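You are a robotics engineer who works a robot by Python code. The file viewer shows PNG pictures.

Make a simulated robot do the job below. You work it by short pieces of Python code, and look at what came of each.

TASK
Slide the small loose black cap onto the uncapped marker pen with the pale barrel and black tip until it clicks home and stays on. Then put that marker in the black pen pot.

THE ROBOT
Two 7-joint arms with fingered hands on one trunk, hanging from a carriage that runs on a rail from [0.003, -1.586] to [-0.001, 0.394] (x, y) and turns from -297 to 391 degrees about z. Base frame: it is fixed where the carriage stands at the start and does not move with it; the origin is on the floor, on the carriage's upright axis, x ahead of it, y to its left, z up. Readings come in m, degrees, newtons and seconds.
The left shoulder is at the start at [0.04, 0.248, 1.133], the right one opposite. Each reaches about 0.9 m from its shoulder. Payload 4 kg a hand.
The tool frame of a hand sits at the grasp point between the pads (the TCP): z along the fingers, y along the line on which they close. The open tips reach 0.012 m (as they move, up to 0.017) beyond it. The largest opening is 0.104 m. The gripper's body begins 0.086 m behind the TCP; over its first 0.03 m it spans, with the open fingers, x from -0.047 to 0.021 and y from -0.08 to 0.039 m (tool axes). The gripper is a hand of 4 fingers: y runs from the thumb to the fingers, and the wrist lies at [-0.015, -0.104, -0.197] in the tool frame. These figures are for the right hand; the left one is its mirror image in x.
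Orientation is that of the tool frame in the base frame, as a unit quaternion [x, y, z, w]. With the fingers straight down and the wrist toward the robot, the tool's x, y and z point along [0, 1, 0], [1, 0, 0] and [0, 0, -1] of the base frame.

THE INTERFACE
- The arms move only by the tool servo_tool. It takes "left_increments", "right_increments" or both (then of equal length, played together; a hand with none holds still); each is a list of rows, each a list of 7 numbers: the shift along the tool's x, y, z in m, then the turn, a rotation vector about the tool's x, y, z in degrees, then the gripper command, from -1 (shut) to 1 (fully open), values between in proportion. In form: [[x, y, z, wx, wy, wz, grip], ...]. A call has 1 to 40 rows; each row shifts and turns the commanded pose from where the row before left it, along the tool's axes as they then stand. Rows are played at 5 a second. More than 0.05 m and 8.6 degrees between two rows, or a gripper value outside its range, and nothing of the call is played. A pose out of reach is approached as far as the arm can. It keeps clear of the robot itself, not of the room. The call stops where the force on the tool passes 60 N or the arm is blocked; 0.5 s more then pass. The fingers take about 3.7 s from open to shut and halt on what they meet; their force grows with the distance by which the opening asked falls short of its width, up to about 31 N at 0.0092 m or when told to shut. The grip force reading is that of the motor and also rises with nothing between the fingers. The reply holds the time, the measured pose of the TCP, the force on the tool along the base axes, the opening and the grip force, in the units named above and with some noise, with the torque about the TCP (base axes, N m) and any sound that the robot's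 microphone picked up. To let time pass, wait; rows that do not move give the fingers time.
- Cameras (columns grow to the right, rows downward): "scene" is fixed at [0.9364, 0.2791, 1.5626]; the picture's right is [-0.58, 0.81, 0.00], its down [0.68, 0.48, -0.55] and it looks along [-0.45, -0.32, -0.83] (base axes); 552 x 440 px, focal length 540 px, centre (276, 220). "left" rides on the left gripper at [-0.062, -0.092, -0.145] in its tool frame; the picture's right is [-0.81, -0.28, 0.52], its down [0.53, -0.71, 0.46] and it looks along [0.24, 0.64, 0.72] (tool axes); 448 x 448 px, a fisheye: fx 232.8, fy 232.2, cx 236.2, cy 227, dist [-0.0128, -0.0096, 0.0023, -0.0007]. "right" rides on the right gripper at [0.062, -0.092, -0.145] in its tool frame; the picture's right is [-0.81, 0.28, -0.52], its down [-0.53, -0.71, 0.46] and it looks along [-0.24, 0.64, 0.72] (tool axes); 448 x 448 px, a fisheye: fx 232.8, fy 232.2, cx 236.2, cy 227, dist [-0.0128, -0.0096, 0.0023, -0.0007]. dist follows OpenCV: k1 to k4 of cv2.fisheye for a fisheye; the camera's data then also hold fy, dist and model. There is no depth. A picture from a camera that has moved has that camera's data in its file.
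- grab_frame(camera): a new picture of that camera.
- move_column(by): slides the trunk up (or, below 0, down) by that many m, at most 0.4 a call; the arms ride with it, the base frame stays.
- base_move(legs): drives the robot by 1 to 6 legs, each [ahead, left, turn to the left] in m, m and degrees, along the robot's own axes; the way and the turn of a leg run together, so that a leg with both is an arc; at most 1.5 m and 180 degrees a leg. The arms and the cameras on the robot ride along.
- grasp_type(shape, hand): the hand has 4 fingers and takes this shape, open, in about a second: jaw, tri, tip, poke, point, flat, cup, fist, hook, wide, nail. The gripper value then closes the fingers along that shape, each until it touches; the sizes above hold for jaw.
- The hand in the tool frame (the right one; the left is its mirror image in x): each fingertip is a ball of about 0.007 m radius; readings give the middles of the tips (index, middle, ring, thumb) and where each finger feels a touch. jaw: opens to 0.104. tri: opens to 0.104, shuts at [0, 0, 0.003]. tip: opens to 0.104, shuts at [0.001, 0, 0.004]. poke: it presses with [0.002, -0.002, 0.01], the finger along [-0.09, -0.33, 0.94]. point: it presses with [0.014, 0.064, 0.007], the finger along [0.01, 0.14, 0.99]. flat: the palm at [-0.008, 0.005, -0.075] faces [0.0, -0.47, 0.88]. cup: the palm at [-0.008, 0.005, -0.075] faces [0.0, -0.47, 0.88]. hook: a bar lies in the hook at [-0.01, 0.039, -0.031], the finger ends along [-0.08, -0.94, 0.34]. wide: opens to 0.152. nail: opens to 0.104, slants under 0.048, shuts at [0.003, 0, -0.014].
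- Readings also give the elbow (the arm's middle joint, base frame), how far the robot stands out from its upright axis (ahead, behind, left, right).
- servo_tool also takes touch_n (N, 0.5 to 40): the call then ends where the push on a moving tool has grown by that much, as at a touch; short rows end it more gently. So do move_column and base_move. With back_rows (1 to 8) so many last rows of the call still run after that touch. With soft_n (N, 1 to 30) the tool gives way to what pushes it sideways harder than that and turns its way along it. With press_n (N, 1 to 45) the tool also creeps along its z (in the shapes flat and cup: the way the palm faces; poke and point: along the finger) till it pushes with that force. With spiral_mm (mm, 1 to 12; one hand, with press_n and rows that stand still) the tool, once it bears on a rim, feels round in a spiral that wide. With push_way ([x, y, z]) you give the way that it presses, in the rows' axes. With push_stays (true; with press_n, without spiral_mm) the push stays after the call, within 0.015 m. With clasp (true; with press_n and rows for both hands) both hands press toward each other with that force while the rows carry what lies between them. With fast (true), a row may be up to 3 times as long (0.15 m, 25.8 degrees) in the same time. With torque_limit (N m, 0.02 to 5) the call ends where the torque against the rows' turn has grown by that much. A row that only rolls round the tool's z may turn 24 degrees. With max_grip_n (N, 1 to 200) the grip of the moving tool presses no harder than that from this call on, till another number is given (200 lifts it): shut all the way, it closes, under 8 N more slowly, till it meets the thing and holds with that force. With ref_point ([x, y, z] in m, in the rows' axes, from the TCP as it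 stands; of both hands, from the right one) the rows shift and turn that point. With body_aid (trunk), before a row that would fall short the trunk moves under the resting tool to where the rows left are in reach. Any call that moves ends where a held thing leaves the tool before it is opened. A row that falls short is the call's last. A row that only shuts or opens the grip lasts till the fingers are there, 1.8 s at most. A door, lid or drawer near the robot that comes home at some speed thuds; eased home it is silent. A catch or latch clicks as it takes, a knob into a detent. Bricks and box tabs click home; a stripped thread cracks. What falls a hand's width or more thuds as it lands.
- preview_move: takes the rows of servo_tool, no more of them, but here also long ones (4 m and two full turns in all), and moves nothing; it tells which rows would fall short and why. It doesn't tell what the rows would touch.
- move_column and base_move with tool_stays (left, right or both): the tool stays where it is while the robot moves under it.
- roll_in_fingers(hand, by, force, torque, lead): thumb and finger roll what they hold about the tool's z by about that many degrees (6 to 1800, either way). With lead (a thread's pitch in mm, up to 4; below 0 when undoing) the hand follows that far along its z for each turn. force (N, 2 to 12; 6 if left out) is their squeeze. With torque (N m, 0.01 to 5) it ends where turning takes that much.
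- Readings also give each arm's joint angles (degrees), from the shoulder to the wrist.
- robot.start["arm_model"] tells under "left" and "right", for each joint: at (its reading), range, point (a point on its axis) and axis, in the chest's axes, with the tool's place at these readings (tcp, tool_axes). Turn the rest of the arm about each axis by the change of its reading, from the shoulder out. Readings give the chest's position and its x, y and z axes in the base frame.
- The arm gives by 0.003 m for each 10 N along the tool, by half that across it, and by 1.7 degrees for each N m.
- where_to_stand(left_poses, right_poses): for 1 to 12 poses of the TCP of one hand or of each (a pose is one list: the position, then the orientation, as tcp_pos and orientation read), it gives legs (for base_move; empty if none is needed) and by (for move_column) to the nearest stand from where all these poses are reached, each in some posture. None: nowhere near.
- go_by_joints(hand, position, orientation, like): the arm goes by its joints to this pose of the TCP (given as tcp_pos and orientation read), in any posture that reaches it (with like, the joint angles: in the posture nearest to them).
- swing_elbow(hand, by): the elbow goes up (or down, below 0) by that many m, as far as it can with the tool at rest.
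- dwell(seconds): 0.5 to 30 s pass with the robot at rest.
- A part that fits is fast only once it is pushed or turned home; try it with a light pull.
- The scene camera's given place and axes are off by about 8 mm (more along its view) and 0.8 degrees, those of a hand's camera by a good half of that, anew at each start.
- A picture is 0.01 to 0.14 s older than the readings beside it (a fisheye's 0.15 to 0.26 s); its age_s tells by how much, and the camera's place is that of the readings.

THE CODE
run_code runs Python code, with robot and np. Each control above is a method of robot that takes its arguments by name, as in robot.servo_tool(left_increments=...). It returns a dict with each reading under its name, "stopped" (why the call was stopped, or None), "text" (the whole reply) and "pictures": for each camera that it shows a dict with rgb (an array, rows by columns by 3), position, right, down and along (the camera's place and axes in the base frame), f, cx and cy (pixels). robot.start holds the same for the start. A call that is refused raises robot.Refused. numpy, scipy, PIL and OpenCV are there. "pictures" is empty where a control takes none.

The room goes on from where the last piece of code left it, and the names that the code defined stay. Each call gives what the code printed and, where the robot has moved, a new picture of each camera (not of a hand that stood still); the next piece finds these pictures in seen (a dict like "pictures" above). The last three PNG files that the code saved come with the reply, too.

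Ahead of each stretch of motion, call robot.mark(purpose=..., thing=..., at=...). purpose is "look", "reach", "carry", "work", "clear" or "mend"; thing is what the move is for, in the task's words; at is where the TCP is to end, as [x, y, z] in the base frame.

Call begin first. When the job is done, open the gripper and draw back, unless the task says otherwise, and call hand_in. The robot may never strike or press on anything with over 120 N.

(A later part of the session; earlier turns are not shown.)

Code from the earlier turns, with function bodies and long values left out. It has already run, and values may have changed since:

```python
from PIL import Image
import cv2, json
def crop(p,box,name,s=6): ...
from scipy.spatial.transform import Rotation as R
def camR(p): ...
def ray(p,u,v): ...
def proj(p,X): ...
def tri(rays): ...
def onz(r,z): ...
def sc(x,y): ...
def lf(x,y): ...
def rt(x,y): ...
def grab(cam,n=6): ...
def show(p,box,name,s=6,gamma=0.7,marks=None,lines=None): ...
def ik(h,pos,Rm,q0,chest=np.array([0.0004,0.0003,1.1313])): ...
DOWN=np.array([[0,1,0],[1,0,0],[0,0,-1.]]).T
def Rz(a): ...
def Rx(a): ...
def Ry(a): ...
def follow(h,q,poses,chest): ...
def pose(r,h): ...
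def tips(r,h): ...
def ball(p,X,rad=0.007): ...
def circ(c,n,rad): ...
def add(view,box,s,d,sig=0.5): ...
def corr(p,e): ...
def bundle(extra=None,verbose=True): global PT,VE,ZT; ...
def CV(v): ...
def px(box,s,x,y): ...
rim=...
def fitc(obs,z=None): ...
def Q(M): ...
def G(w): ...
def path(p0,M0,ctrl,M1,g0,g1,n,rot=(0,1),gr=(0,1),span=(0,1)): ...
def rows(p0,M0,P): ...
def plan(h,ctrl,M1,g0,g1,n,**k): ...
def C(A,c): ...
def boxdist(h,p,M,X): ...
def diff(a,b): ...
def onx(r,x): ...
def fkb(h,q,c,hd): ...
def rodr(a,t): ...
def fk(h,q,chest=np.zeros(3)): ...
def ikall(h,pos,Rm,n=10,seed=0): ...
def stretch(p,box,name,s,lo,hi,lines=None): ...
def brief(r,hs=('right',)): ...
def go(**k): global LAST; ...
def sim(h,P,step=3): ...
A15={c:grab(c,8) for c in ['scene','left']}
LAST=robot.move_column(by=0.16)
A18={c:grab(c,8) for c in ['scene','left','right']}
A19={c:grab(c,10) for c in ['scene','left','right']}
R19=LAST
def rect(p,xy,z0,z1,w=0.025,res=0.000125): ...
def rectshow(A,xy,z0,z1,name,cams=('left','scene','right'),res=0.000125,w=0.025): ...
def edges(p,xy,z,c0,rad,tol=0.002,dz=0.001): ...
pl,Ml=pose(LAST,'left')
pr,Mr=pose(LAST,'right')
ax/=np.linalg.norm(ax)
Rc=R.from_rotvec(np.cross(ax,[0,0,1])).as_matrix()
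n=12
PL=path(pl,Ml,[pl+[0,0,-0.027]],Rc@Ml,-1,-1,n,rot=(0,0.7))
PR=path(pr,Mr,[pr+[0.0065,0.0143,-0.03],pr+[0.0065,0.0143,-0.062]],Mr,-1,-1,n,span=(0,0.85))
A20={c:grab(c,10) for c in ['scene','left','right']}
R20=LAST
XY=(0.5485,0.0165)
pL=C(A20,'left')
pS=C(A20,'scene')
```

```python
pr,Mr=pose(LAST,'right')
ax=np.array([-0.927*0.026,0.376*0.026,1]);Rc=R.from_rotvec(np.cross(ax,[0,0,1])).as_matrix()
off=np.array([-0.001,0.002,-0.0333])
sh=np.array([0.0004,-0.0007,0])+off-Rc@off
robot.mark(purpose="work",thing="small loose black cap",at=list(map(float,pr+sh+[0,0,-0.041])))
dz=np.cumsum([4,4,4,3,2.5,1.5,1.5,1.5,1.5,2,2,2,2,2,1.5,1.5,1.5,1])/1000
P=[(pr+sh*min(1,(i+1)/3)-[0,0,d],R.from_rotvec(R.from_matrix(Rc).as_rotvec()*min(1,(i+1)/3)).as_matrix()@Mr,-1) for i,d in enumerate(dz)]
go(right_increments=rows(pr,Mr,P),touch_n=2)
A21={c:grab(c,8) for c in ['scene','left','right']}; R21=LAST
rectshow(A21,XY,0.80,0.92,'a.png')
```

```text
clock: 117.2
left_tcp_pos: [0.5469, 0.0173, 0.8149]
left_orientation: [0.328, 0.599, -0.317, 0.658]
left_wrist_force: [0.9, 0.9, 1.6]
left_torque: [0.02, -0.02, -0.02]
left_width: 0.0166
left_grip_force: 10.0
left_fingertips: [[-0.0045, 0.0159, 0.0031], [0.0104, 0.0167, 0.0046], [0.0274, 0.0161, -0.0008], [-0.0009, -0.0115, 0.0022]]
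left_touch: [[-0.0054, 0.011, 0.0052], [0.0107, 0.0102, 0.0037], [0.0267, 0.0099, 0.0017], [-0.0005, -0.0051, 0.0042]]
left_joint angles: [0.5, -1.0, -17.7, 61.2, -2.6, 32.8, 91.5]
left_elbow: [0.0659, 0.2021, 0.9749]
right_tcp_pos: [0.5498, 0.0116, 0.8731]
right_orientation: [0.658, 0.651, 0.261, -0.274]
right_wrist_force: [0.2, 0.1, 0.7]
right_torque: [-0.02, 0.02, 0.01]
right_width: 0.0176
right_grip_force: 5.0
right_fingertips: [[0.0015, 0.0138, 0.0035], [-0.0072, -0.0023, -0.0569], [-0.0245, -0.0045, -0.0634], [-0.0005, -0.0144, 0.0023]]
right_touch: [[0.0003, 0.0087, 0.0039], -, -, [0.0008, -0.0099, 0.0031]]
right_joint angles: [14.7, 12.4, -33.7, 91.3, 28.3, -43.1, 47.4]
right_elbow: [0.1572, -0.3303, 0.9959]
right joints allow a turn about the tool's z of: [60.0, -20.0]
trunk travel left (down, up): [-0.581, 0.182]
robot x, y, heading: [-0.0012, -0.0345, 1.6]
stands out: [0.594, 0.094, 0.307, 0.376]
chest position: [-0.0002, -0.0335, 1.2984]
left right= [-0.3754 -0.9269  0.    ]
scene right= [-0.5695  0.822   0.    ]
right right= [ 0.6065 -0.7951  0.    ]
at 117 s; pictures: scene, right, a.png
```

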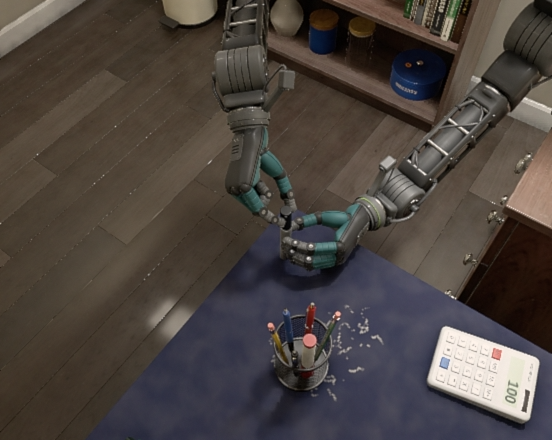

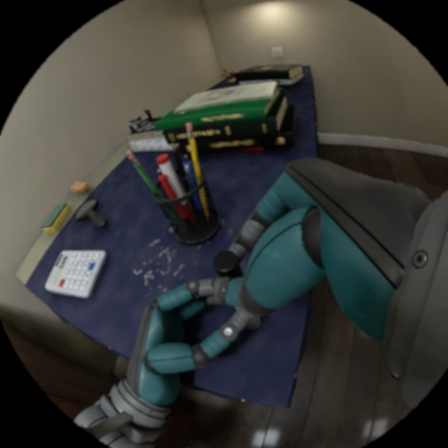

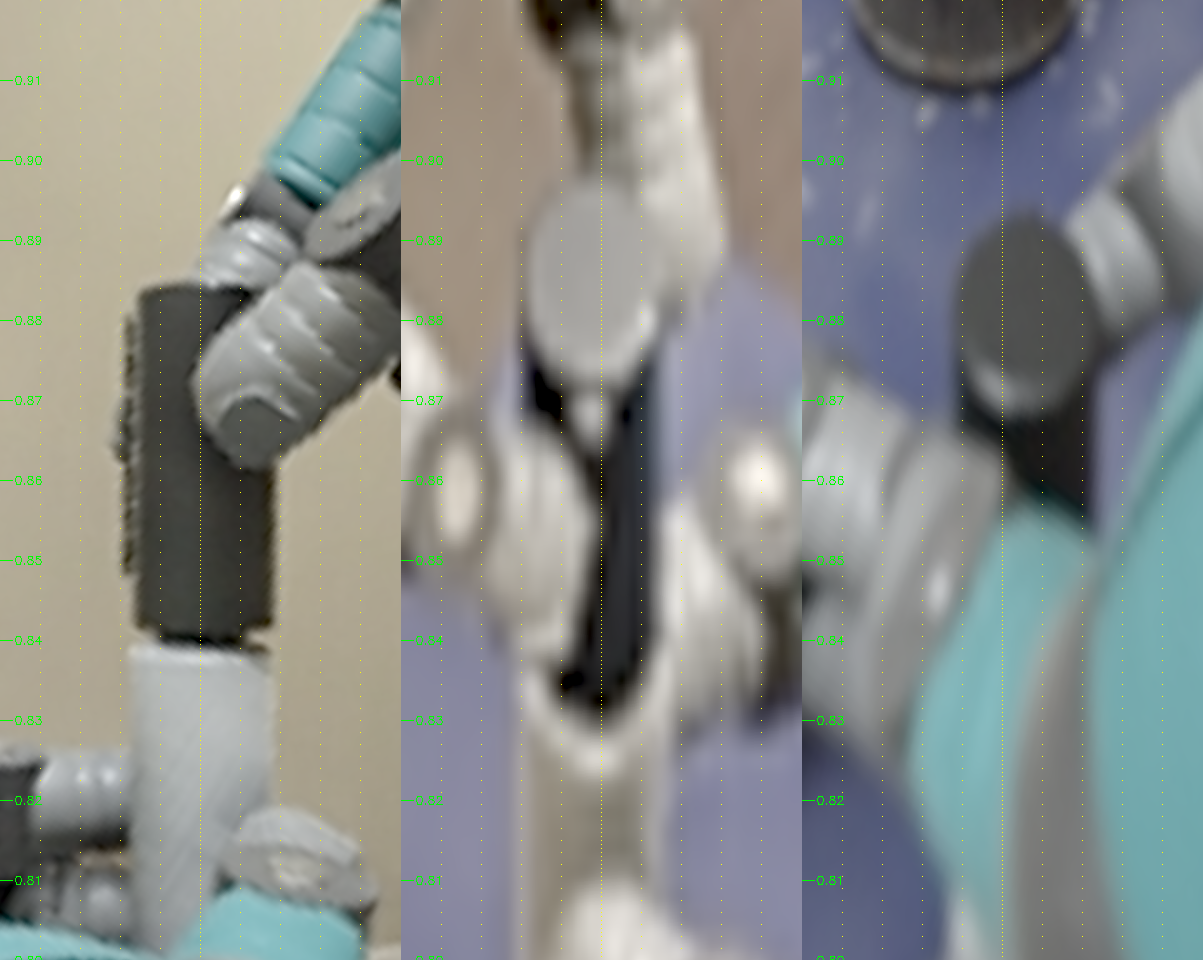

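```python
def vrows(h,ds,g=-1):
    M=pose(LAST,h)[1];return [list(map(float,M.T@[0,0,d]))+[0,0,0,g] for d in ds]
go(right_increments=vrows('right',[-0.0005,-0.0005,-0.001,-0.001,-0.001,-0.001,-0.001,0,0]),max_grip_n=9,touch_n=10)
A22={c:grab(c,8) for c in ['scene','left','right']}; R22=LAST
rectshow(A22,XY,0.80,0.92,'a.png')
```

```text
clock: 119.1
left_tcp_pos: [0.5473, 0.0173, 0.8152]
left_orientation: [0.328, 0.599, -0.317, 0.658]
left_wrist_force: [-0.1, 0.4, 2.2]
left_mean force: [0.02, -0.18, 2.05]
left_torque: [-0.04, -0.02, -0.01]
left_width: 0.0168
left_grip_force: 10.1
left_fingertips: [[-0.0045, 0.0159, 0.0031], [0.0122, 0.0161, 0.0035], [0.0274, 0.0151, -0.0003], [-0.0012, -0.0123, 0.002]]
left_touch: [[-0.0052, 0.0111, 0.0055], [0.0118, 0.0091, 0.0049], [0.0267, 0.0086, 0.0023], [0.0002, -0.0064, 0.0038]]
left_joint angles: [0.5, -1.0, -17.7, 61.2, -2.6, 32.8, 91.5]
left_elbow: [0.0659, 0.2021, 0.9749]
right_tcp_pos: [0.5514, 0.0121, 0.8717]
right_orientation: [0.657, 0.651, 0.262, -0.274]
right_wrist_force: [0.9, -1.0, 6.1]
right_mean force: [0.78, 0.19, 6.16]
right_torque: [0.06, -0.03, -0.02]
right_width: 0.0151
right_grip_force: 8.7
right_fingertips: [[0.0012, 0.0126, 0.0038], [-0.0079, -0.002, -0.0587], [-0.0244, -0.0046, -0.0661], [0.0017, -0.0155, 0.0029]]
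right_touch: [[0.001, 0.0083, 0.0034], -, -, [0.0021, -0.0108, 0.0035]]
right_joint angles: [14.5, 12.5, -33.7, 91.0, 28.5, -42.3, 47.1]
right_elbow: [0.152, -0.3325, 0.9936]
right joints allow a turn about the tool's z of: [60.0, -20.0]
trunk travel left (down, up): [-0.581, 0.182]
robot x, y, heading: [-0.0012, -0.0345, 1.6]
stands out: [0.595, 0.094, 0.307, 0.376]
chest position: [0.0002, -0.0335, 1.2984]
left right= [-0.3769 -0.9263  0.    ]
scene right= [-0.5695  0.822   0.    ]
right right= [ 0.6111 -0.7916  0.    ]
at 119 s; pictures: scene, a.png
```

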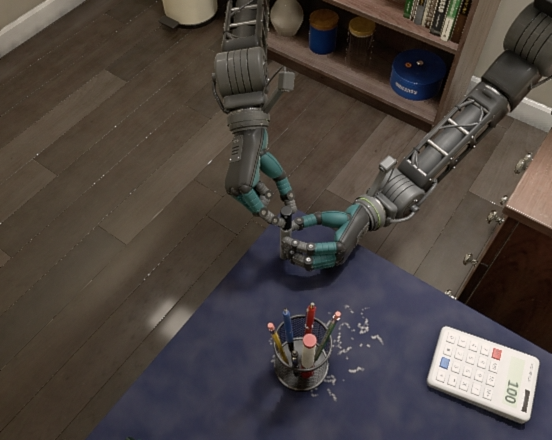

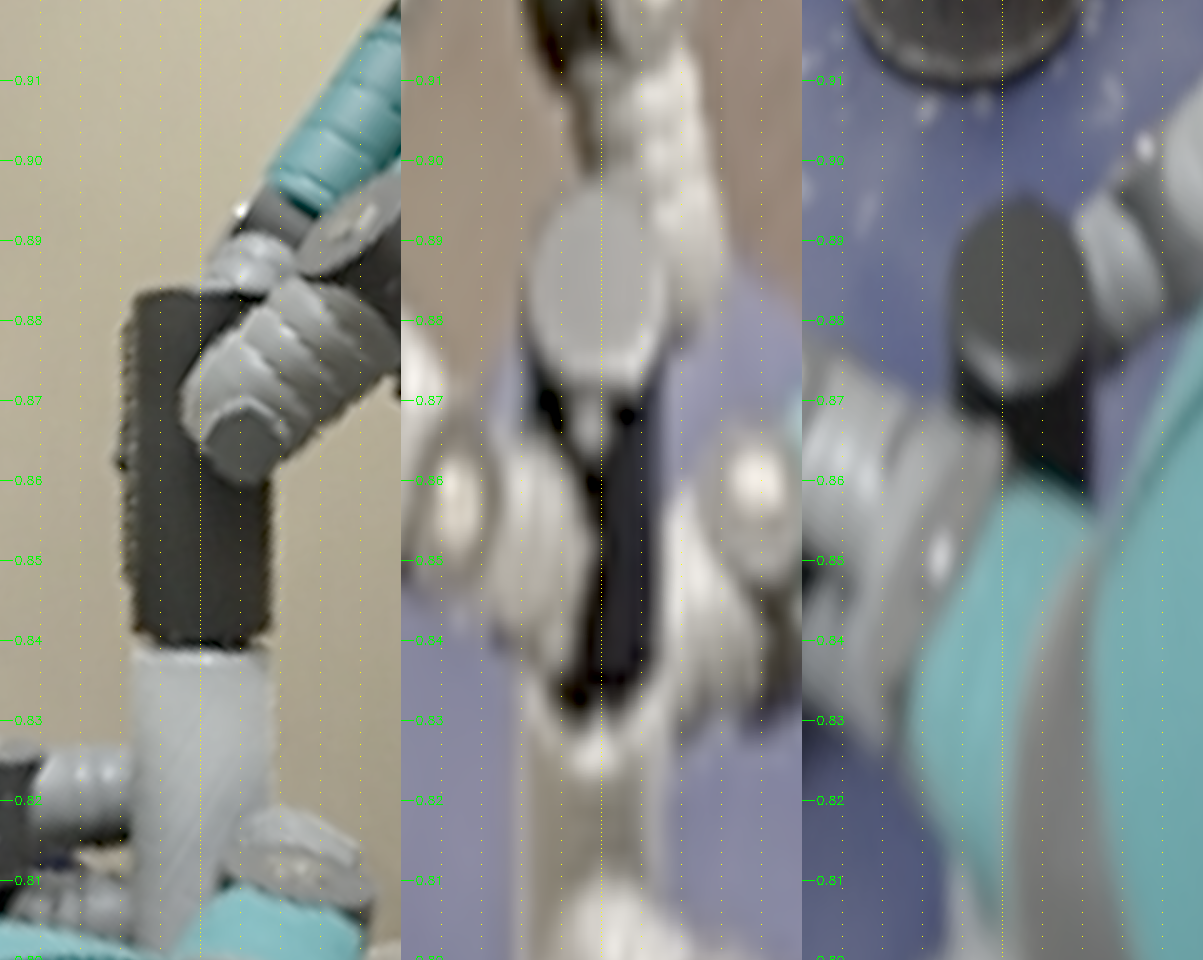

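```python
go(right_increments=vrows('right',[-0.001]*5+[0,0]),max_grip_n=11,touch_n=10)
A23={c:grab(c,8) for c in ['scene','left','right']}; R23=LAST
rectshow(A23,XY,0.80,0.92,'a.png')
```

```text
clock: 120.7
left_tcp_pos: [0.5482, 0.0188, 0.8148]
left_orientation: [0.329, 0.6, -0.316, 0.657]
left_wrist_force: [0.9, 1.5, 2.6]
left_mean force: [0.54, 1.14, 1.78]
left_torque: [0.03, -0.03, 0.01]
left_width: 0.0165
left_grip_force: 10.1
left_fingertips: [[-0.0045, 0.0159, 0.0031], [0.0111, 0.0157, 0.004], [0.0277, 0.0155, 0.0008], [-0.0012, -0.0123, 0.002]]
left_touch: [[-0.0061, 0.0108, 0.0053], [0.0106, 0.0108, 0.0059], [0.0261, 0.009, 0.0023], [-0.0006, -0.0077, 0.0038]]
left_joint angles: [0.5, -1.0, -17.7, 61.0, -2.7, 32.9, 91.4]
left_elbow: [0.0659, 0.2021, 0.9749]
right_tcp_pos: [0.5525, 0.0119, 0.8691]
right_orientation: [0.657, 0.651, 0.264, -0.274]
right_wrist_force: [-0.4, -1.0, 10.0]
right_mean force: [-0.18, -0.86, 9.7]
right_torque: [0.04, -0.01, -0.01]
right_width: 0.0153
right_grip_force: 11.0
right_fingertips: [[0.0025, 0.0134, 0.004], [-0.0082, -0.002, -0.0589], [-0.0244, -0.0046, -0.0661], [0.0012, -0.0152, 0.0013]]
right_touch: [[0.0032, 0.0096, 0.0034], -, -, [0.0015, -0.0103, 0.003]]
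right_joint angles: [14.6, 12.5, -33.8, 90.3, 28.8, -41.7, 46.7]
right_elbow: [0.152, -0.3325, 0.9936]
right joints allow a turn about the tool's z of: [60.0, -20.0]
trunk travel left (down, up): [-0.581, 0.182]
robot x, y, heading: [-0.0012, -0.0345, 1.6]
stands out: [0.596, 0.094, 0.307, 0.376]
chest position: [0.0003, -0.0334, 1.2984]
heard: snap
left right= [-0.3852 -0.9228  0.    ]
scene right= [-0.5695  0.822   0.    ]
right right= [ 0.6221 -0.7829  0.    ]
at 121 s; pictures: scene, right, a.png
```

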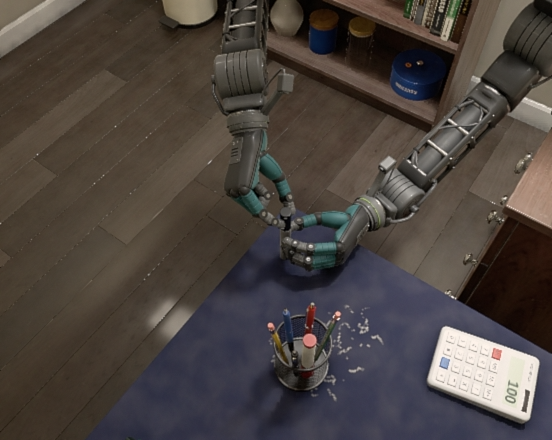

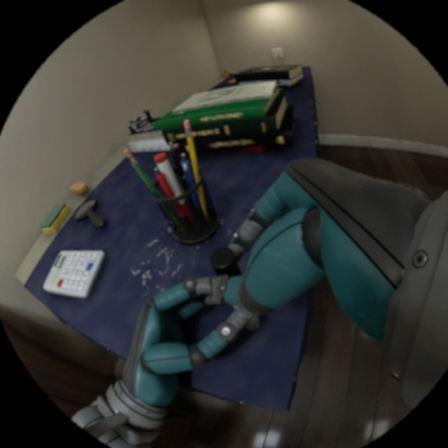

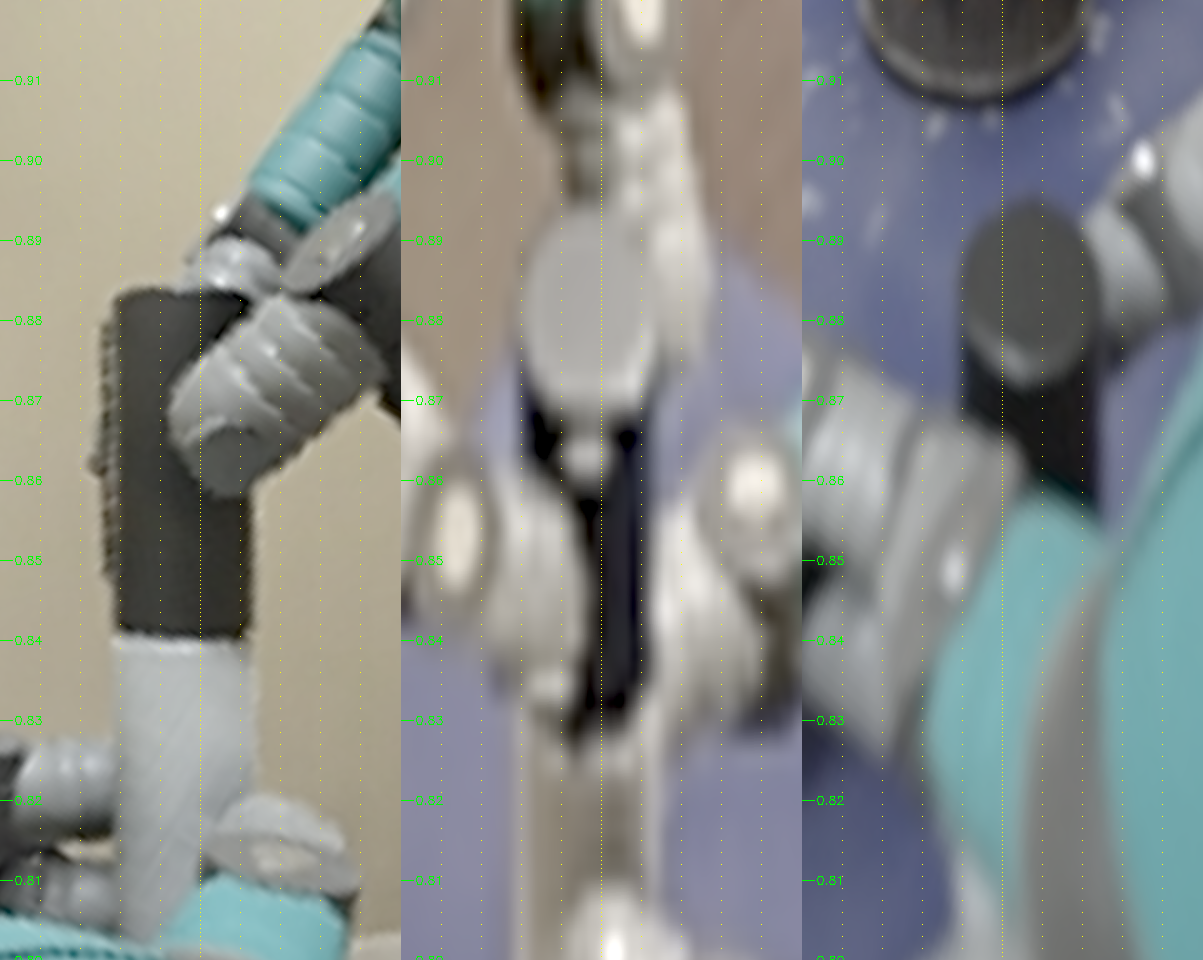

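```python
go(right_increments=vrows('right',[0.003,0.003,0.0025,0.001,0.001,0,0]),max_grip_n=7)
A24={c:grab(c,8) for c in ['scene','left','right']}; R24=LAST
rectshow(A24,XY,0.80,0.92,'a.png')
show(A24['left'],(110,60,280,200),'b.png',6,gamma=0.5)
show(A18['left'],(90,255,250,375),'c.png',7,gamma=0.5)
```

```text
clock: 122.3
left_tcp_pos: [0.5461, 0.0181, 0.8149]
left_orientation: [0.329, 0.599, -0.318, 0.657]
left_wrist_force: [-0.2, 0.7, 4.2]
left_mean force: [-0.36, 0.01, 2.43]
left_torque: [0.02, -0.03, 0.01]
left_width: 0.0162
left_grip_force: 9.9
left_fingertips: [[-0.0059, 0.0153, 0.0043], [0.0111, 0.0157, 0.004], [0.0277, 0.0155, 0.0008], [-0.0012, -0.0123, 0.002]]
left_touch: [[-0.006, 0.0108, 0.0057], [0.0106, 0.01, 0.0049], [0.0282, 0.0092, 0.0025], [-0.001, -0.0074, 0.0046]]
left_joint angles: [0.5, -1.0, -17.7, 61.1, -2.7, 32.8, 91.4]
left_elbow: [0.0659, 0.2021, 0.9749]
right_tcp_pos: [0.5504, 0.0116, 0.872]
right_orientation: [0.658, 0.651, 0.26, -0.275]
right_wrist_force: [-0.3, 0.5, -1.4]
right_mean force: [0.38, 0.19, -1.36]
right_torque: [-0.01, 0.01, 0.02]
right_width: 0.0157
right_grip_force: 7.4
right_fingertips: [[0.0006, 0.0141, 0.0036], [-0.0082, -0.002, -0.0589], [-0.0244, -0.0046, -0.0661], [-0.0008, -0.0152, 0.0023]]
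right_touch: [[0.0001, 0.0089, 0.0036], -, -, [-0.0006, -0.0089, 0.0025]]
right_joint angles: [14.6, 12.4, -33.7, 91.1, 28.4, -43.0, 47.2]
right_elbow: [0.152, -0.3325, 0.9936]
right joints allow a turn about the tool's z of: [60.0, -20.0]
trunk travel left (down, up): [-0.581, 0.182]
robot x, y, heading: [-0.0012, -0.0345, 1.6]
stands out: [0.595, 0.094, 0.307, 0.376]
chest position: [-0.0002, -0.0335, 1.2984]
left right= [-0.381  -0.9246  0.    ]
scene right= [-0.5695  0.822   0.    ]
right right= [ 0.6076 -0.7942  0.    ]
at 122 s; pictures: scene, right, a.png, b.png, c.png
```

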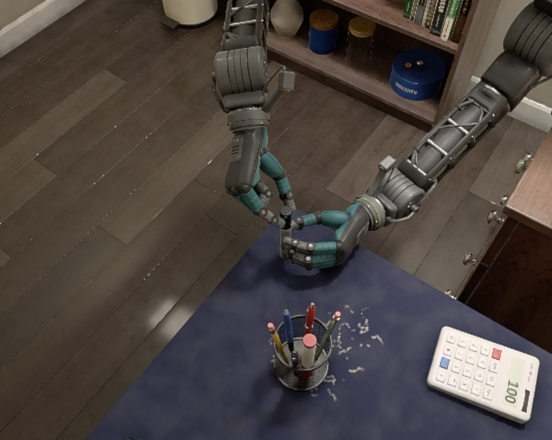

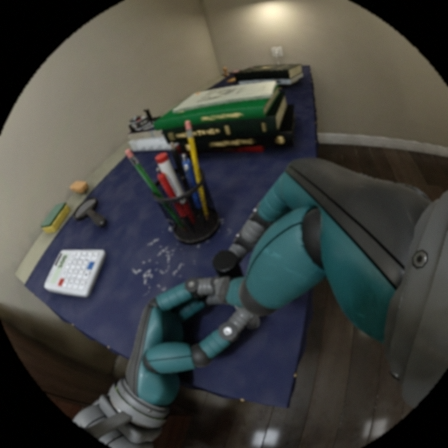

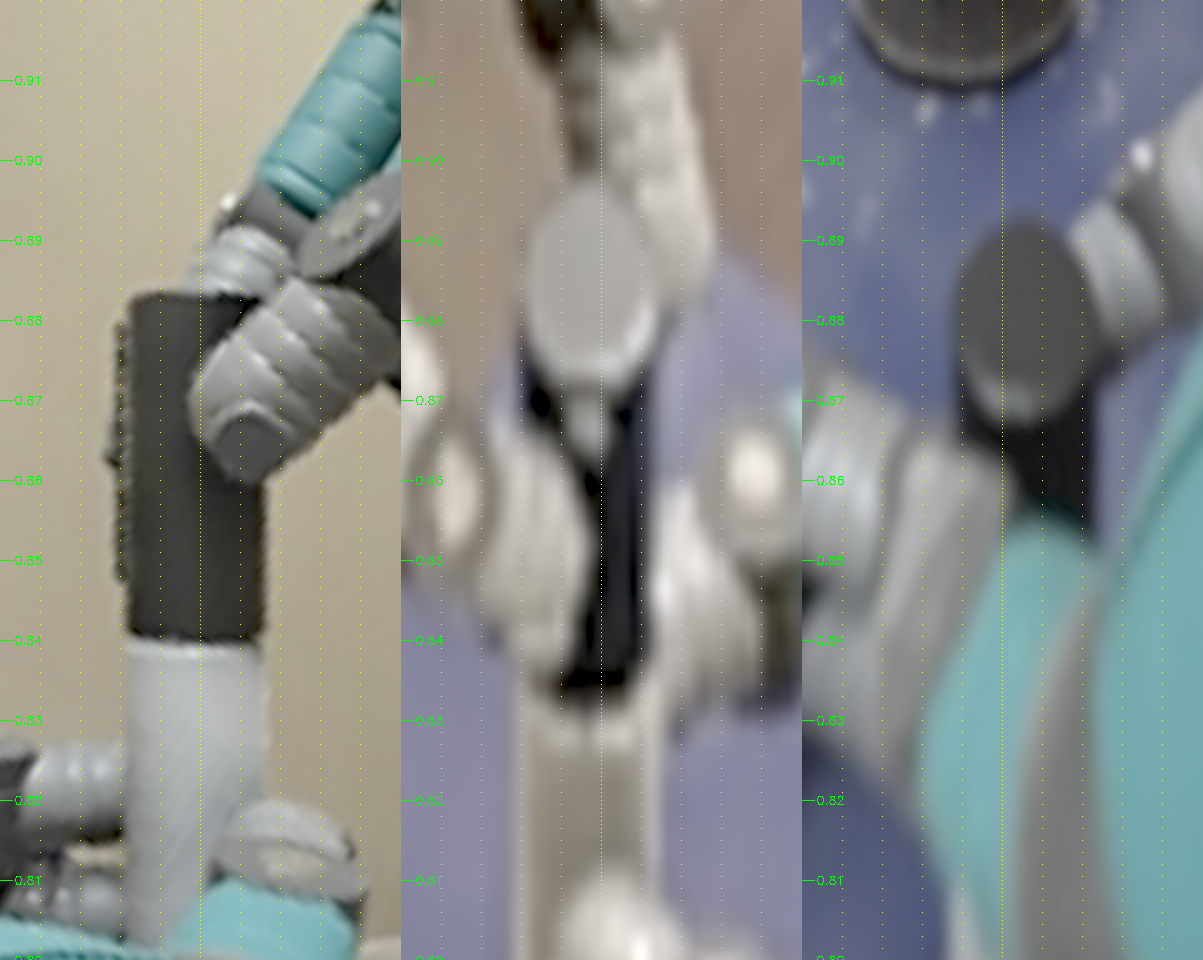

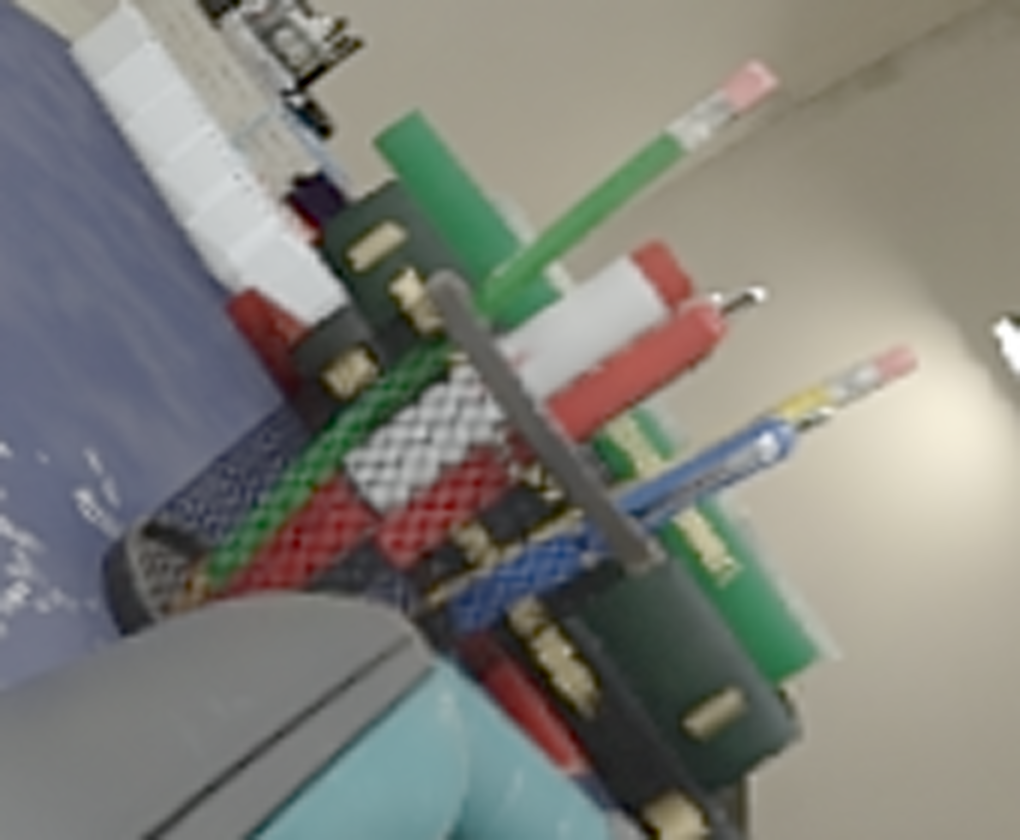

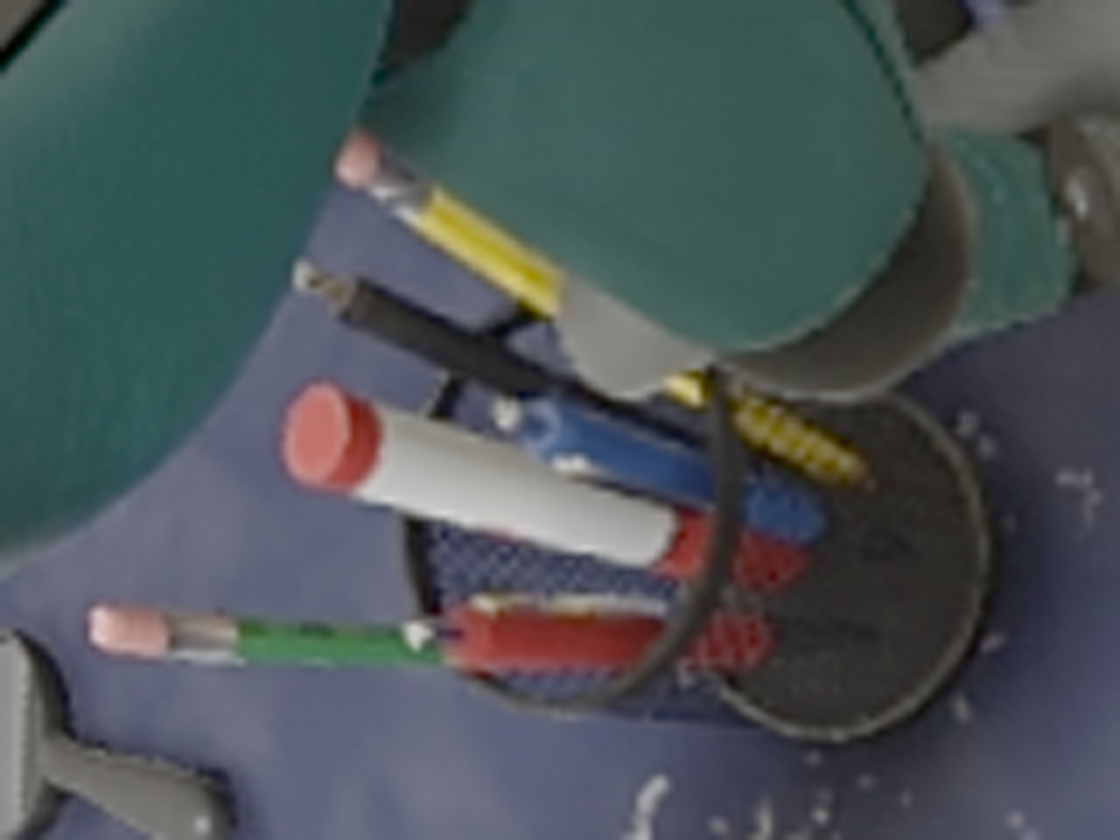

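```python
p18=C(A18,'left');p2=CV('r2');zb=0.753
b18={k:onz(ray(p18,*px((90,255),7,*v)),zb) for k,v in {'yellow':(884,490),'blue':(915,552),'redpen':(880,632),'red':(778,568)}.items()}
b2={k:onz(ray(p2,*px((120,60),6,*v)),zb) for k,v in {'green':(220,940),'redpen':(330,945),'red':(207,845)}.items()}
bs_={k:onz(ray(CV('s0'),*px((255,290),10,*v)),zb) for k,v in {'black':(410,862),'red':(518,835)}.items()}
print(b18,b2,bs_,sep='\n');print(fitc(rim)[0])
PN={'yellow':(b18['yellow'],PT['yellowtop'],.004),'blue':(b18['blue'],PT['bluetop'],.0055),'redpen':((b18['redpen']+b2['redpen'])/2,PT['redpen'],.0055),'red':((b18['red']+b2['red']+bs_['red'])/3,PT['redtop'],.009),'green':(b2['green'],PT['greentop'],.004),'black':(bs_['black'],PT['blackpen'],.0055)}
for k,v in PN.items(): print(k,v)
def segd(X,a,b):
    t=np.clip((X-a)@(b-a)/((b-a)@(b-a)),0,1);return np.linalg.norm(X-a-t[...,None]*(b-a),axis=-1)
pc=fitc(rim)[0][:2]
gx,gy=np.meshgrid(np.arange(0.65,0.74,0.0005),np.arange(0.105,0.195,0.0005));GXY=np.stack([gx,gy],-1)
cl=0.038-np.linalg.norm(GXY-pc,axis=-1)
for a_,b_,r_ in PN.values(): cl=np.minimum(cl,segd(GXY,a_[:2],b_[:2])-r_)
i=np.unravel_index(cl.argmax(),cl.shape);print('best',GXY[i],cl[i]);SPOT=GXY[i]
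im=np.full((800,800,3),255,np.uint8);f=lambda X:(int(400-(X[1]-pc[1])*7000),int(400-(X[0]-pc[0])*7000))
cv2.circle(im,f(pc),int(.039*7000),(0,0,0),2)
for k,(a_,b_,r_) in PN.items():
    for t in np.linspace(0,1,5): cv2.circle(im,f(a_+(b_-a_)*t),int(r_*7000),(200,0,0),1+2*(t==1))
    cv2.putText(im,k,f(b_),0,0.6,(0,0,0))
cv2.circle(im,f(SPOT),63,(0,150,0),2);Image.fromarray(im).save('a.png')
p=C(A15,'left')
show(p,(80,260,210,370),'b.png',8,gamma=0.5,lines=[proj(p,np.linspace(a_,b_,8)) for a_,b_,_ in PN.values()])
p=C(A24,'right')
show(p,(135,110,255,255),'c.png',7,gamma=0.5,lines=[proj(p,np.linspace(a_,b_,8)) for a_,b_,_ in PN.values()])
```

```text
{'yellow': array([0.7083, 0.1314, 0.753 ]), 'blue': array([0.6917, 0.128 , 0.753 ]), 'redpen': array([0.6771, 0.1418, 0.753 ]), 'red': array([0.7003, 0.1638, 0.753 ])}
{'green': array([0.6798, 0.1639, 0.753 ]), 'redpen': array([0.6758, 0.1414, 0.753 ]), 'red': array([0.7014, 0.1612, 0.753 ])}
{'black': array([0.7145, 0.1516, 0.753 ]), 'red': array([0.7016, 0.1625, 0.753 ])}
[0.6948 0.1476 0.8451 0.0395]
yellow (array([0.7083, 0.1314, 0.753 ]), array([0.7267, 0.1173, 0.9244]), 0.004)
blue (array([0.6917, 0.128 , 0.753 ]), array([0.6872, 0.1124, 0.8946]), 0.0055)
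redpen (array([0.6765, 0.1416, 0.753 ]), array([0.6594, 0.1368, 0.8943]), 0.0055)
red (array([0.7011, 0.1625, 0.753 ]), array([0.7025, 0.1622, 0.889 ]), 0.009)
green (array([0.6798, 0.1639, 0.753 ]), array([0.6644, 0.1781, 0.9245]), 0.004)
black (array([0.7145, 0.1516, 0.753 ]), array([0.7287, 0.1558, 0.8942]), 0.0055)
best [0.6925 0.1445] 0.010810919113098246
at 122 s; pictures: a.png, b.png, c.png
```

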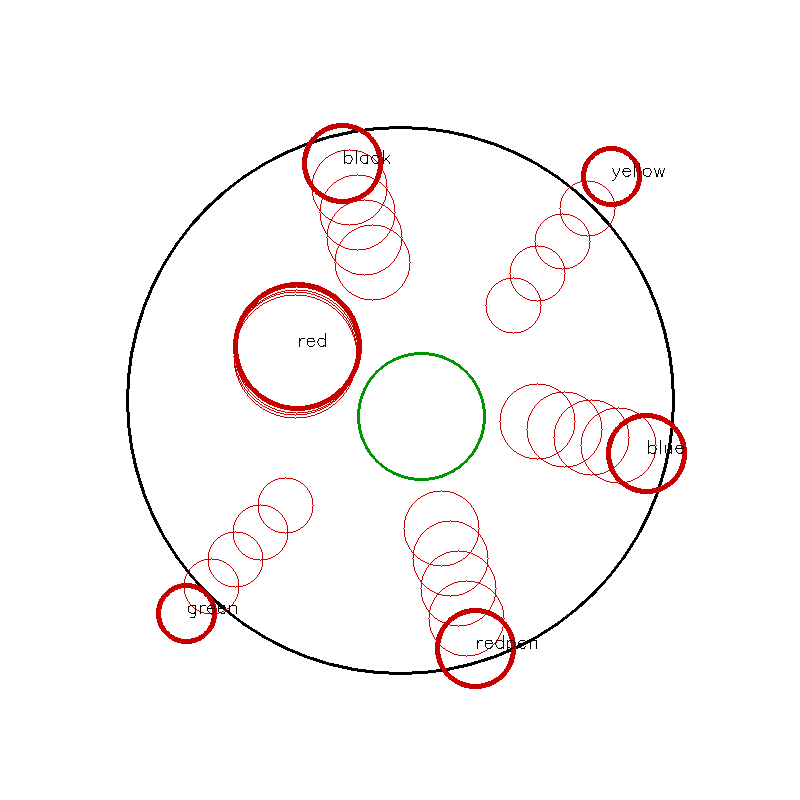

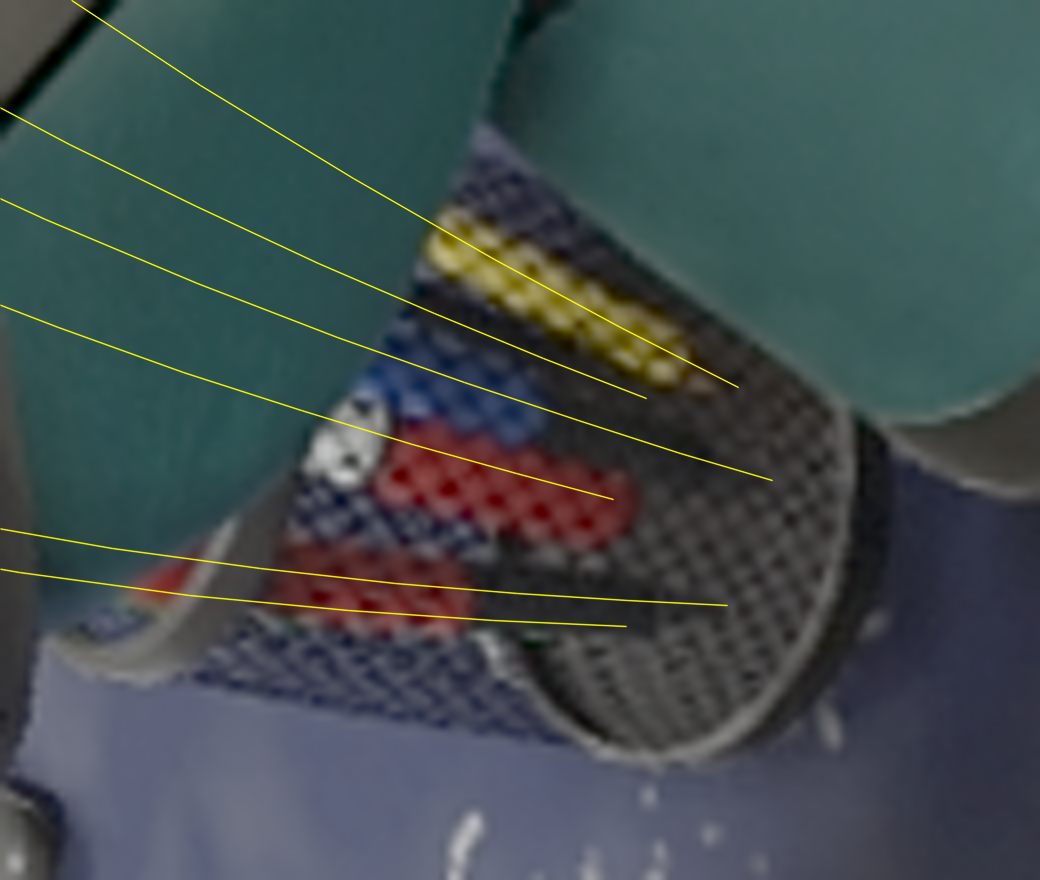

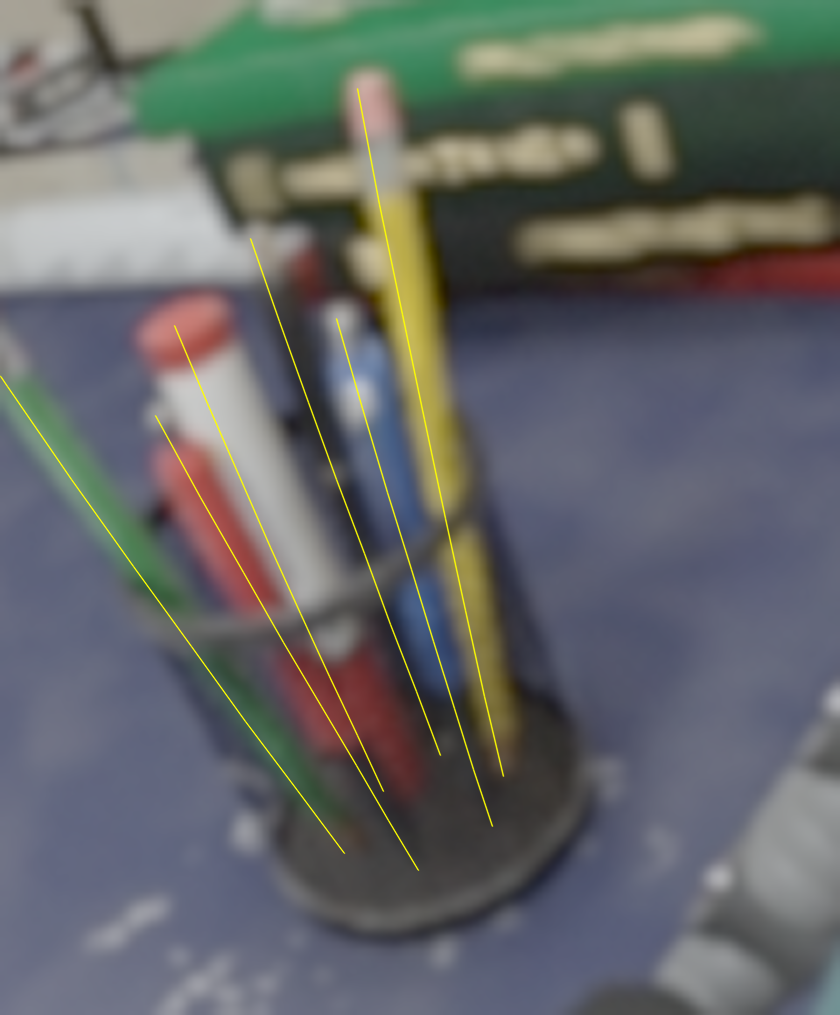

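```python
def handpts(op=0.0):
    ch_=[([(0.001,0.014+op,0.0045),(0.003,0.024+op*.8,-0.006),(0.008,0.036+op*.4,-0.026),(0.014,0.031,-0.068)],[.008,.008,.009,.011]),
    ([(0,-0.016-op,0.003),(0,-0.033-op*.8,-0.014),(0.003,-0.04-op*.4,-0.045),(0.01,-0.04,-0.085)],[.009,.0095,.011,.014]),
    ([(-0.008,-0.002,-0.059),(-0.009,-0.007,-0.04),(-0.009,0.012,-0.023),(-0.009,0.033,-0.063)],[.008,.009,.010,.011]),
    ([(-0.024,-0.005,-0.066),(-0.027,-0.008,-0.045),(-0.03,0.01,-0.027),(-0.035,0.03,-0.067),(-0.035,-0.03,-0.11)],[.008,.009,.010,.012,.014])]
    X=[];r=[]
    for P,rs in ch_:
        P=np.array(P)
        for i in range(len(P)-1):
            for t in np.linspace(0,1,6): X.append(P[i]+(P[i+1]-P[i])*t);r.append(rs[i]+(rs[i+1]-rs[i])*t)
    return np.array(X),np.array(r)
HX,HR=handpts()
pr,Mr=pose(R19,'right');p=C(A19,'scene')
a1=show(p,(205,80,315,195),None,6,gamma=0.55,lines=[ball(p,pr+Mr@x,r_) for x,r_ in list(zip(HX,HR))[::3]])
pr,Mr=pose(R20,'right');p=C(A20,'left')
a2=show(p,(333,165,443,280),None,6,gamma=0.55,lines=[ball(p,pr+Mr@x,r_) for x,r_ in list(zip(HX,HR))[::3]])
Image.fromarray(np.hstack([a1,a2])).save('a.png')
HX,HR=handpts(0.004)
GP=np.array([0,-0.0005,0.003])
def clear(tcp,M):
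    X=tcp+HX@M.T
    return min(((segd(X,a_,b_-[0,0,r_*0.6 if k=='red' else 0.001])-r_-HR).min(),k) for k,(a_,b_,r_) in PN.items())
for tilt in [45,20]:
    for yaw in range(-50,51,10):
        M=Rz(yaw)@Rx(tilt)@DOWN;o=[]
        for dz in [0,0.01,0.02,0.025,0.03,0.04]:
            tcp=np.array([0.691,0.142,0.873+dz])-M@GP;c_,k=clear(tcp,M);o.append('%5.1f %-6s'%(c_*1000,k))
        print(tilt,yaw,*o,'reach %.3f'%np.linalg.norm(tcp-[0,0,.02]+M@[-0.015,-0.104,-0.197]-[0.047,-0.280,1.298]))
```

```text
45 -50  -7.5 blue    -7.2 blue    -1.4 blue     2.9 blue     3.3 green    3.9 green  reach 0.671
45 -40 -12.3 blue   -11.6 blue    -3.5 blue     1.3 blue     3.8 yellow   4.9 yellow reach 0.657
45 -30 -13.3 blue   -12.2 blue    -3.7 blue    -1.5 yellow  -1.0 yellow   1.1 yellow reach 0.649
45 -20 -13.3 blue   -10.5 blue    -7.7 yellow  -7.4 yellow  -6.2 yellow  -0.7 yellow reach 0.647
45 -10 -12.6 blue   -12.4 redpen  -9.9 yellow  -9.4 yellow  -6.2 yellow   0.2 yellow reach 0.652
45 0 -12.3 yellow -13.4 yellow  -7.9 yellow  -4.4 yellow  -1.3 yellow   4.1 yellow reach 0.663
45 10 -10.6 yellow  -7.3 yellow  -5.5 redpen  -3.0 yellow  -2.6 yellow   1.8 yellow reach 0.680
45 20 -10.1 yellow -10.5 yellow -10.4 yellow -10.2 yellow  -9.2 yellow  -2.0 yellow reach 0.702
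45 30 -10.7 yellow -11.0 yellow -10.9 yellow -10.6 yellow  -9.5 yellow  -5.2 yellow reach 0.728
45 40 -11.2 black   -9.8 red     -9.5 yellow -10.1 yellow -10.8 yellow -12.0 yellow reach 0.756
45 50 -12.5 red    -12.5 red     -8.0 yellow  -8.6 yellow  -9.1 yellow -10.1 yellow reach 0.785
20 -50  -6.5 blue    -2.7 green   -2.1 green   -1.7 green   -1.4 green    0.1 green  reach 0.717
20 -40  -6.9 blue    -5.6 yellow  -4.8 yellow  -3.6 yellow  -1.9 yellow   2.1 yellow reach 0.701
20 -30 -10.5 yellow  -9.1 yellow  -7.8 yellow  -6.0 yellow  -3.5 yellow   1.4 yellow reach 0.689
20 -20  -6.1 yellow  -5.1 yellow  -3.6 yellow  -2.5 yellow  -0.6 yellow   3.5 yellow reach 0.680
20 -10  -8.6 redpen  -8.1 redpen  -3.5 redpen  -0.2 redpen   3.1 redpen   7.6 yellow reach 0.676
20 0 -13.2 redpen -12.2 redpen  -5.9 redpen  -2.0 redpen   1.6 redpen   9.3 redpen reach 0.676
20 10 -11.9 yellow -10.0 redpen  -5.6 redpen  -2.3 redpen   1.4 redpen   8.9 redpen reach 0.681
20 20  -7.5 black   -5.1 redpen  -3.0 redpen  -1.8 yellow  -1.0 yellow   2.7 yellow reach 0.690
20 30  -7.8 yellow  -8.6 yellow  -9.2 yellow  -9.4 yellow  -7.5 yellow  -2.9 yellow reach 0.702
20 40 -13.1 yellow -13.4 yellow -12.1 yellow -11.4 yellow -10.8 yellow  -5.7 yellow reach 0.719
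20 50 -13.4 red    -13.0 red    -10.8 yellow -10.1 yellow  -8.6 yellow  -3.0 yellow reach 0.737
at 122 s; pictures: a.png
```

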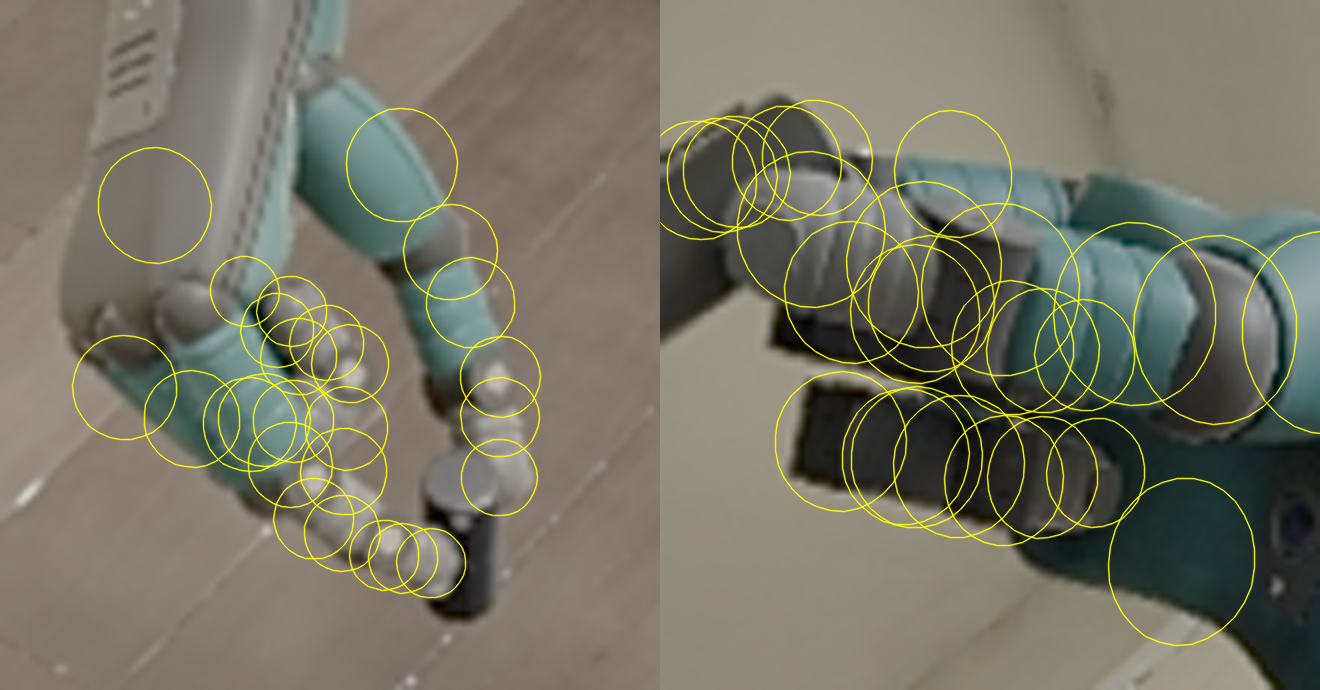

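```python
pl,Ml=pose(LAST,'left');pr,Mr=pose(LAST,'right');MRH=Mr.copy()
MP=Rz(-43)@MRH
ABOVE=np.array([0.690,0.139,1.037])-MP@GP; LOW=np.array([0.6915,0.1425,0.899])-MP@GP
PR=path(pr,Mr,[pr+[0,0,0.14],[0.60,0.05,1.06],ABOVE],MP,-1,-1,24,rot=(0.1,0.95))
sim('right',PR+path(ABOVE,MP,[LOW],MP,-1,-1,6),6)
pv=robot.preview_move(right_increments=rows(pr,Mr,PR+path(ABOVE,MP,[LOW],MP,-1,-1,6)))['text'];print(pv)
PL=[(pl,Ml,G(0.03)),(pl,Ml,G(0.04)),(pl,Ml,G(0.048))]+path(pl,Ml,[pl-0.045*Ml[:,2]+[0,0,0.015],[0.47,0.05,0.865]],Ml,G(0.048),G(0.06),10)
sim('left',PL,4)
rl=rows(pl,Ml,PL)
pv2=robot.preview_move(left_increments=rl)['text'];print(pv2)
assert pv2.startswith('every')
robot.mark(purpose="clear",thing="marker pen",at=[0.47,0.05,0.865])
go(left_increments=rl)
A25={c:grab(c,8) for c in ['scene','left','right']}; R25=LAST
rectshow(A25,XY,0.74,0.90,'a.png',res=0.00016)
```

```text
0 [0.55  0.012 0.879] [ 15.  13. -34.  92.  28. -44.  48.] 0.0 elbow [ 0.15 -0.33  1.  ] wrist [ 0.45 -0.14  1.01]
6 [0.559 0.018 0.956] [ 16.   8. -31. 102.  17. -56.  59.] 0.0 elbow [ 0.16 -0.31  0.99] wrist [ 0.44 -0.12  1.09]
12 [0.595 0.049 1.024] [ 21.  -4. -32. 100.  -6. -68.  75.] 0.0 elbow [ 0.18 -0.24  1.01] wrist [ 0.44 -0.05  1.16]
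18 [0.653 0.102 1.044] [ 32. -17. -33.  80. -25. -69.  93.] 0.0 elbow [ 0.23 -0.16  1.05] wrist [0.48 0.05 1.18]
24 [0.689 0.137 1.024] [ 41. -23. -33.  60. -30. -64. 105.] 0.0 elbow [ 0.25 -0.13  1.09] wrist [0.51 0.1  1.16]
29 [0.69  0.141 0.901] [ 42. -23. -38.  38. -36. -49. 122.] 0.0 elbow [ 0.26 -0.13  1.1 ] wrist [0.51 0.1  1.03]
every row is in reach
right fingertips at the last pose, as now bent (base frame): [[0.701, 0.135, 0.899], [0.657, 0.108, 0.939], [0.644, 0.097, 0.932], [0.679, 0.153, 0.901]]
0 [0.546 0.018 0.815] [  0.  -1. -18.  61.  -3.  33.  92.] 0.0 elbow [0.07 0.2  0.97] wrist [0.35 0.12 0.78]
4 [0.538 0.027 0.819] [ -1.   0. -18.  64.  -3.  32.  92.] 0.0 elbow [0.05 0.21 0.97] wrist [0.34 0.13 0.79]
8 [0.504 0.048 0.84 ] [-10.   4. -17.  77.  -2.  28.  93.] 0.0 elbow [0.01 0.23 0.97] wrist [0.31 0.15 0.81]
12 [0.47  0.05  0.865] [-17.   6. -17.  88.  -2.  25.  93.] 0.0 elbow [-0.03  0.24  0.98] wrist [0.27 0.15 0.83]
every row is in reach
left fingertips at the last pose, as now bent (base frame): [[0.484, 0.056, 0.87], [0.486, 0.056, 0.855], [0.485, 0.058, 0.837], [0.461, 0.042, 0.865]]
clock: 126.4
left_tcp_pos: [0.4705, 0.0505, 0.8651]
left_orientation: [0.329, 0.6, -0.318, 0.656]
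left_wrist_force: [0.0, 0.0, 0.7]
left_torque: [0.02, -0.02, -0.01]
left_width: 0.0593
left_grip_force: 0.1
left_fingertips: [[-0.0054, 0.0357, 0.0034], [0.0113, 0.038, 0.0038], [0.0279, 0.0363, 0.0001], [0.0005, -0.0383, 0.0034]]
left_joint angles: [-17.1, 6.3, -17.4, 88.4, -1.4, 24.3, 92.0]
left_elbow: [-0.0356, 0.2426, 0.9806]
right_tcp_pos: [0.55, 0.0119, 0.8741]
right_orientation: [0.658, 0.651, 0.26, -0.275]
right_wrist_force: [0.1, -0.6, -1.0]
right_torque: [0.0, 0.0, -0.01]
right_width: 0.015
right_grip_force: 7.0
right_fingertips: [[0.0012, 0.0126, 0.0038], [-0.0082, -0.002, -0.0589], [-0.0244, -0.0046, -0.0661], [-0.0002, -0.0145, 0.0025]]
right_touch: [[-0.0001, 0.009, 0.0043], -, -, [-0.0002, -0.0107, 0.0028]]
right_joint angles: [14.7, 12.4, -33.6, 91.2, 28.4, -43.1, 47.2]
right_elbow: [0.1524, -0.3333, 0.9978]
left joints allow a turn about the tool's z of: [360.0, -220.0]
trunk travel left (down, up): [-0.581, 0.182]
robot x, y, heading: [-0.0012, -0.0345, 1.6]
stands out: [0.595, 0.101, 0.339, 0.376]
chest position: [-0.0003, -0.0336, 1.2984]
left right= [-0.382  -0.9242  0.    ]
scene right= [-0.5695  0.822   0.    ]
right right= [ 0.6029 -0.7978  0.    ]
at 126 s; pictures: scene, left, a.png
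```

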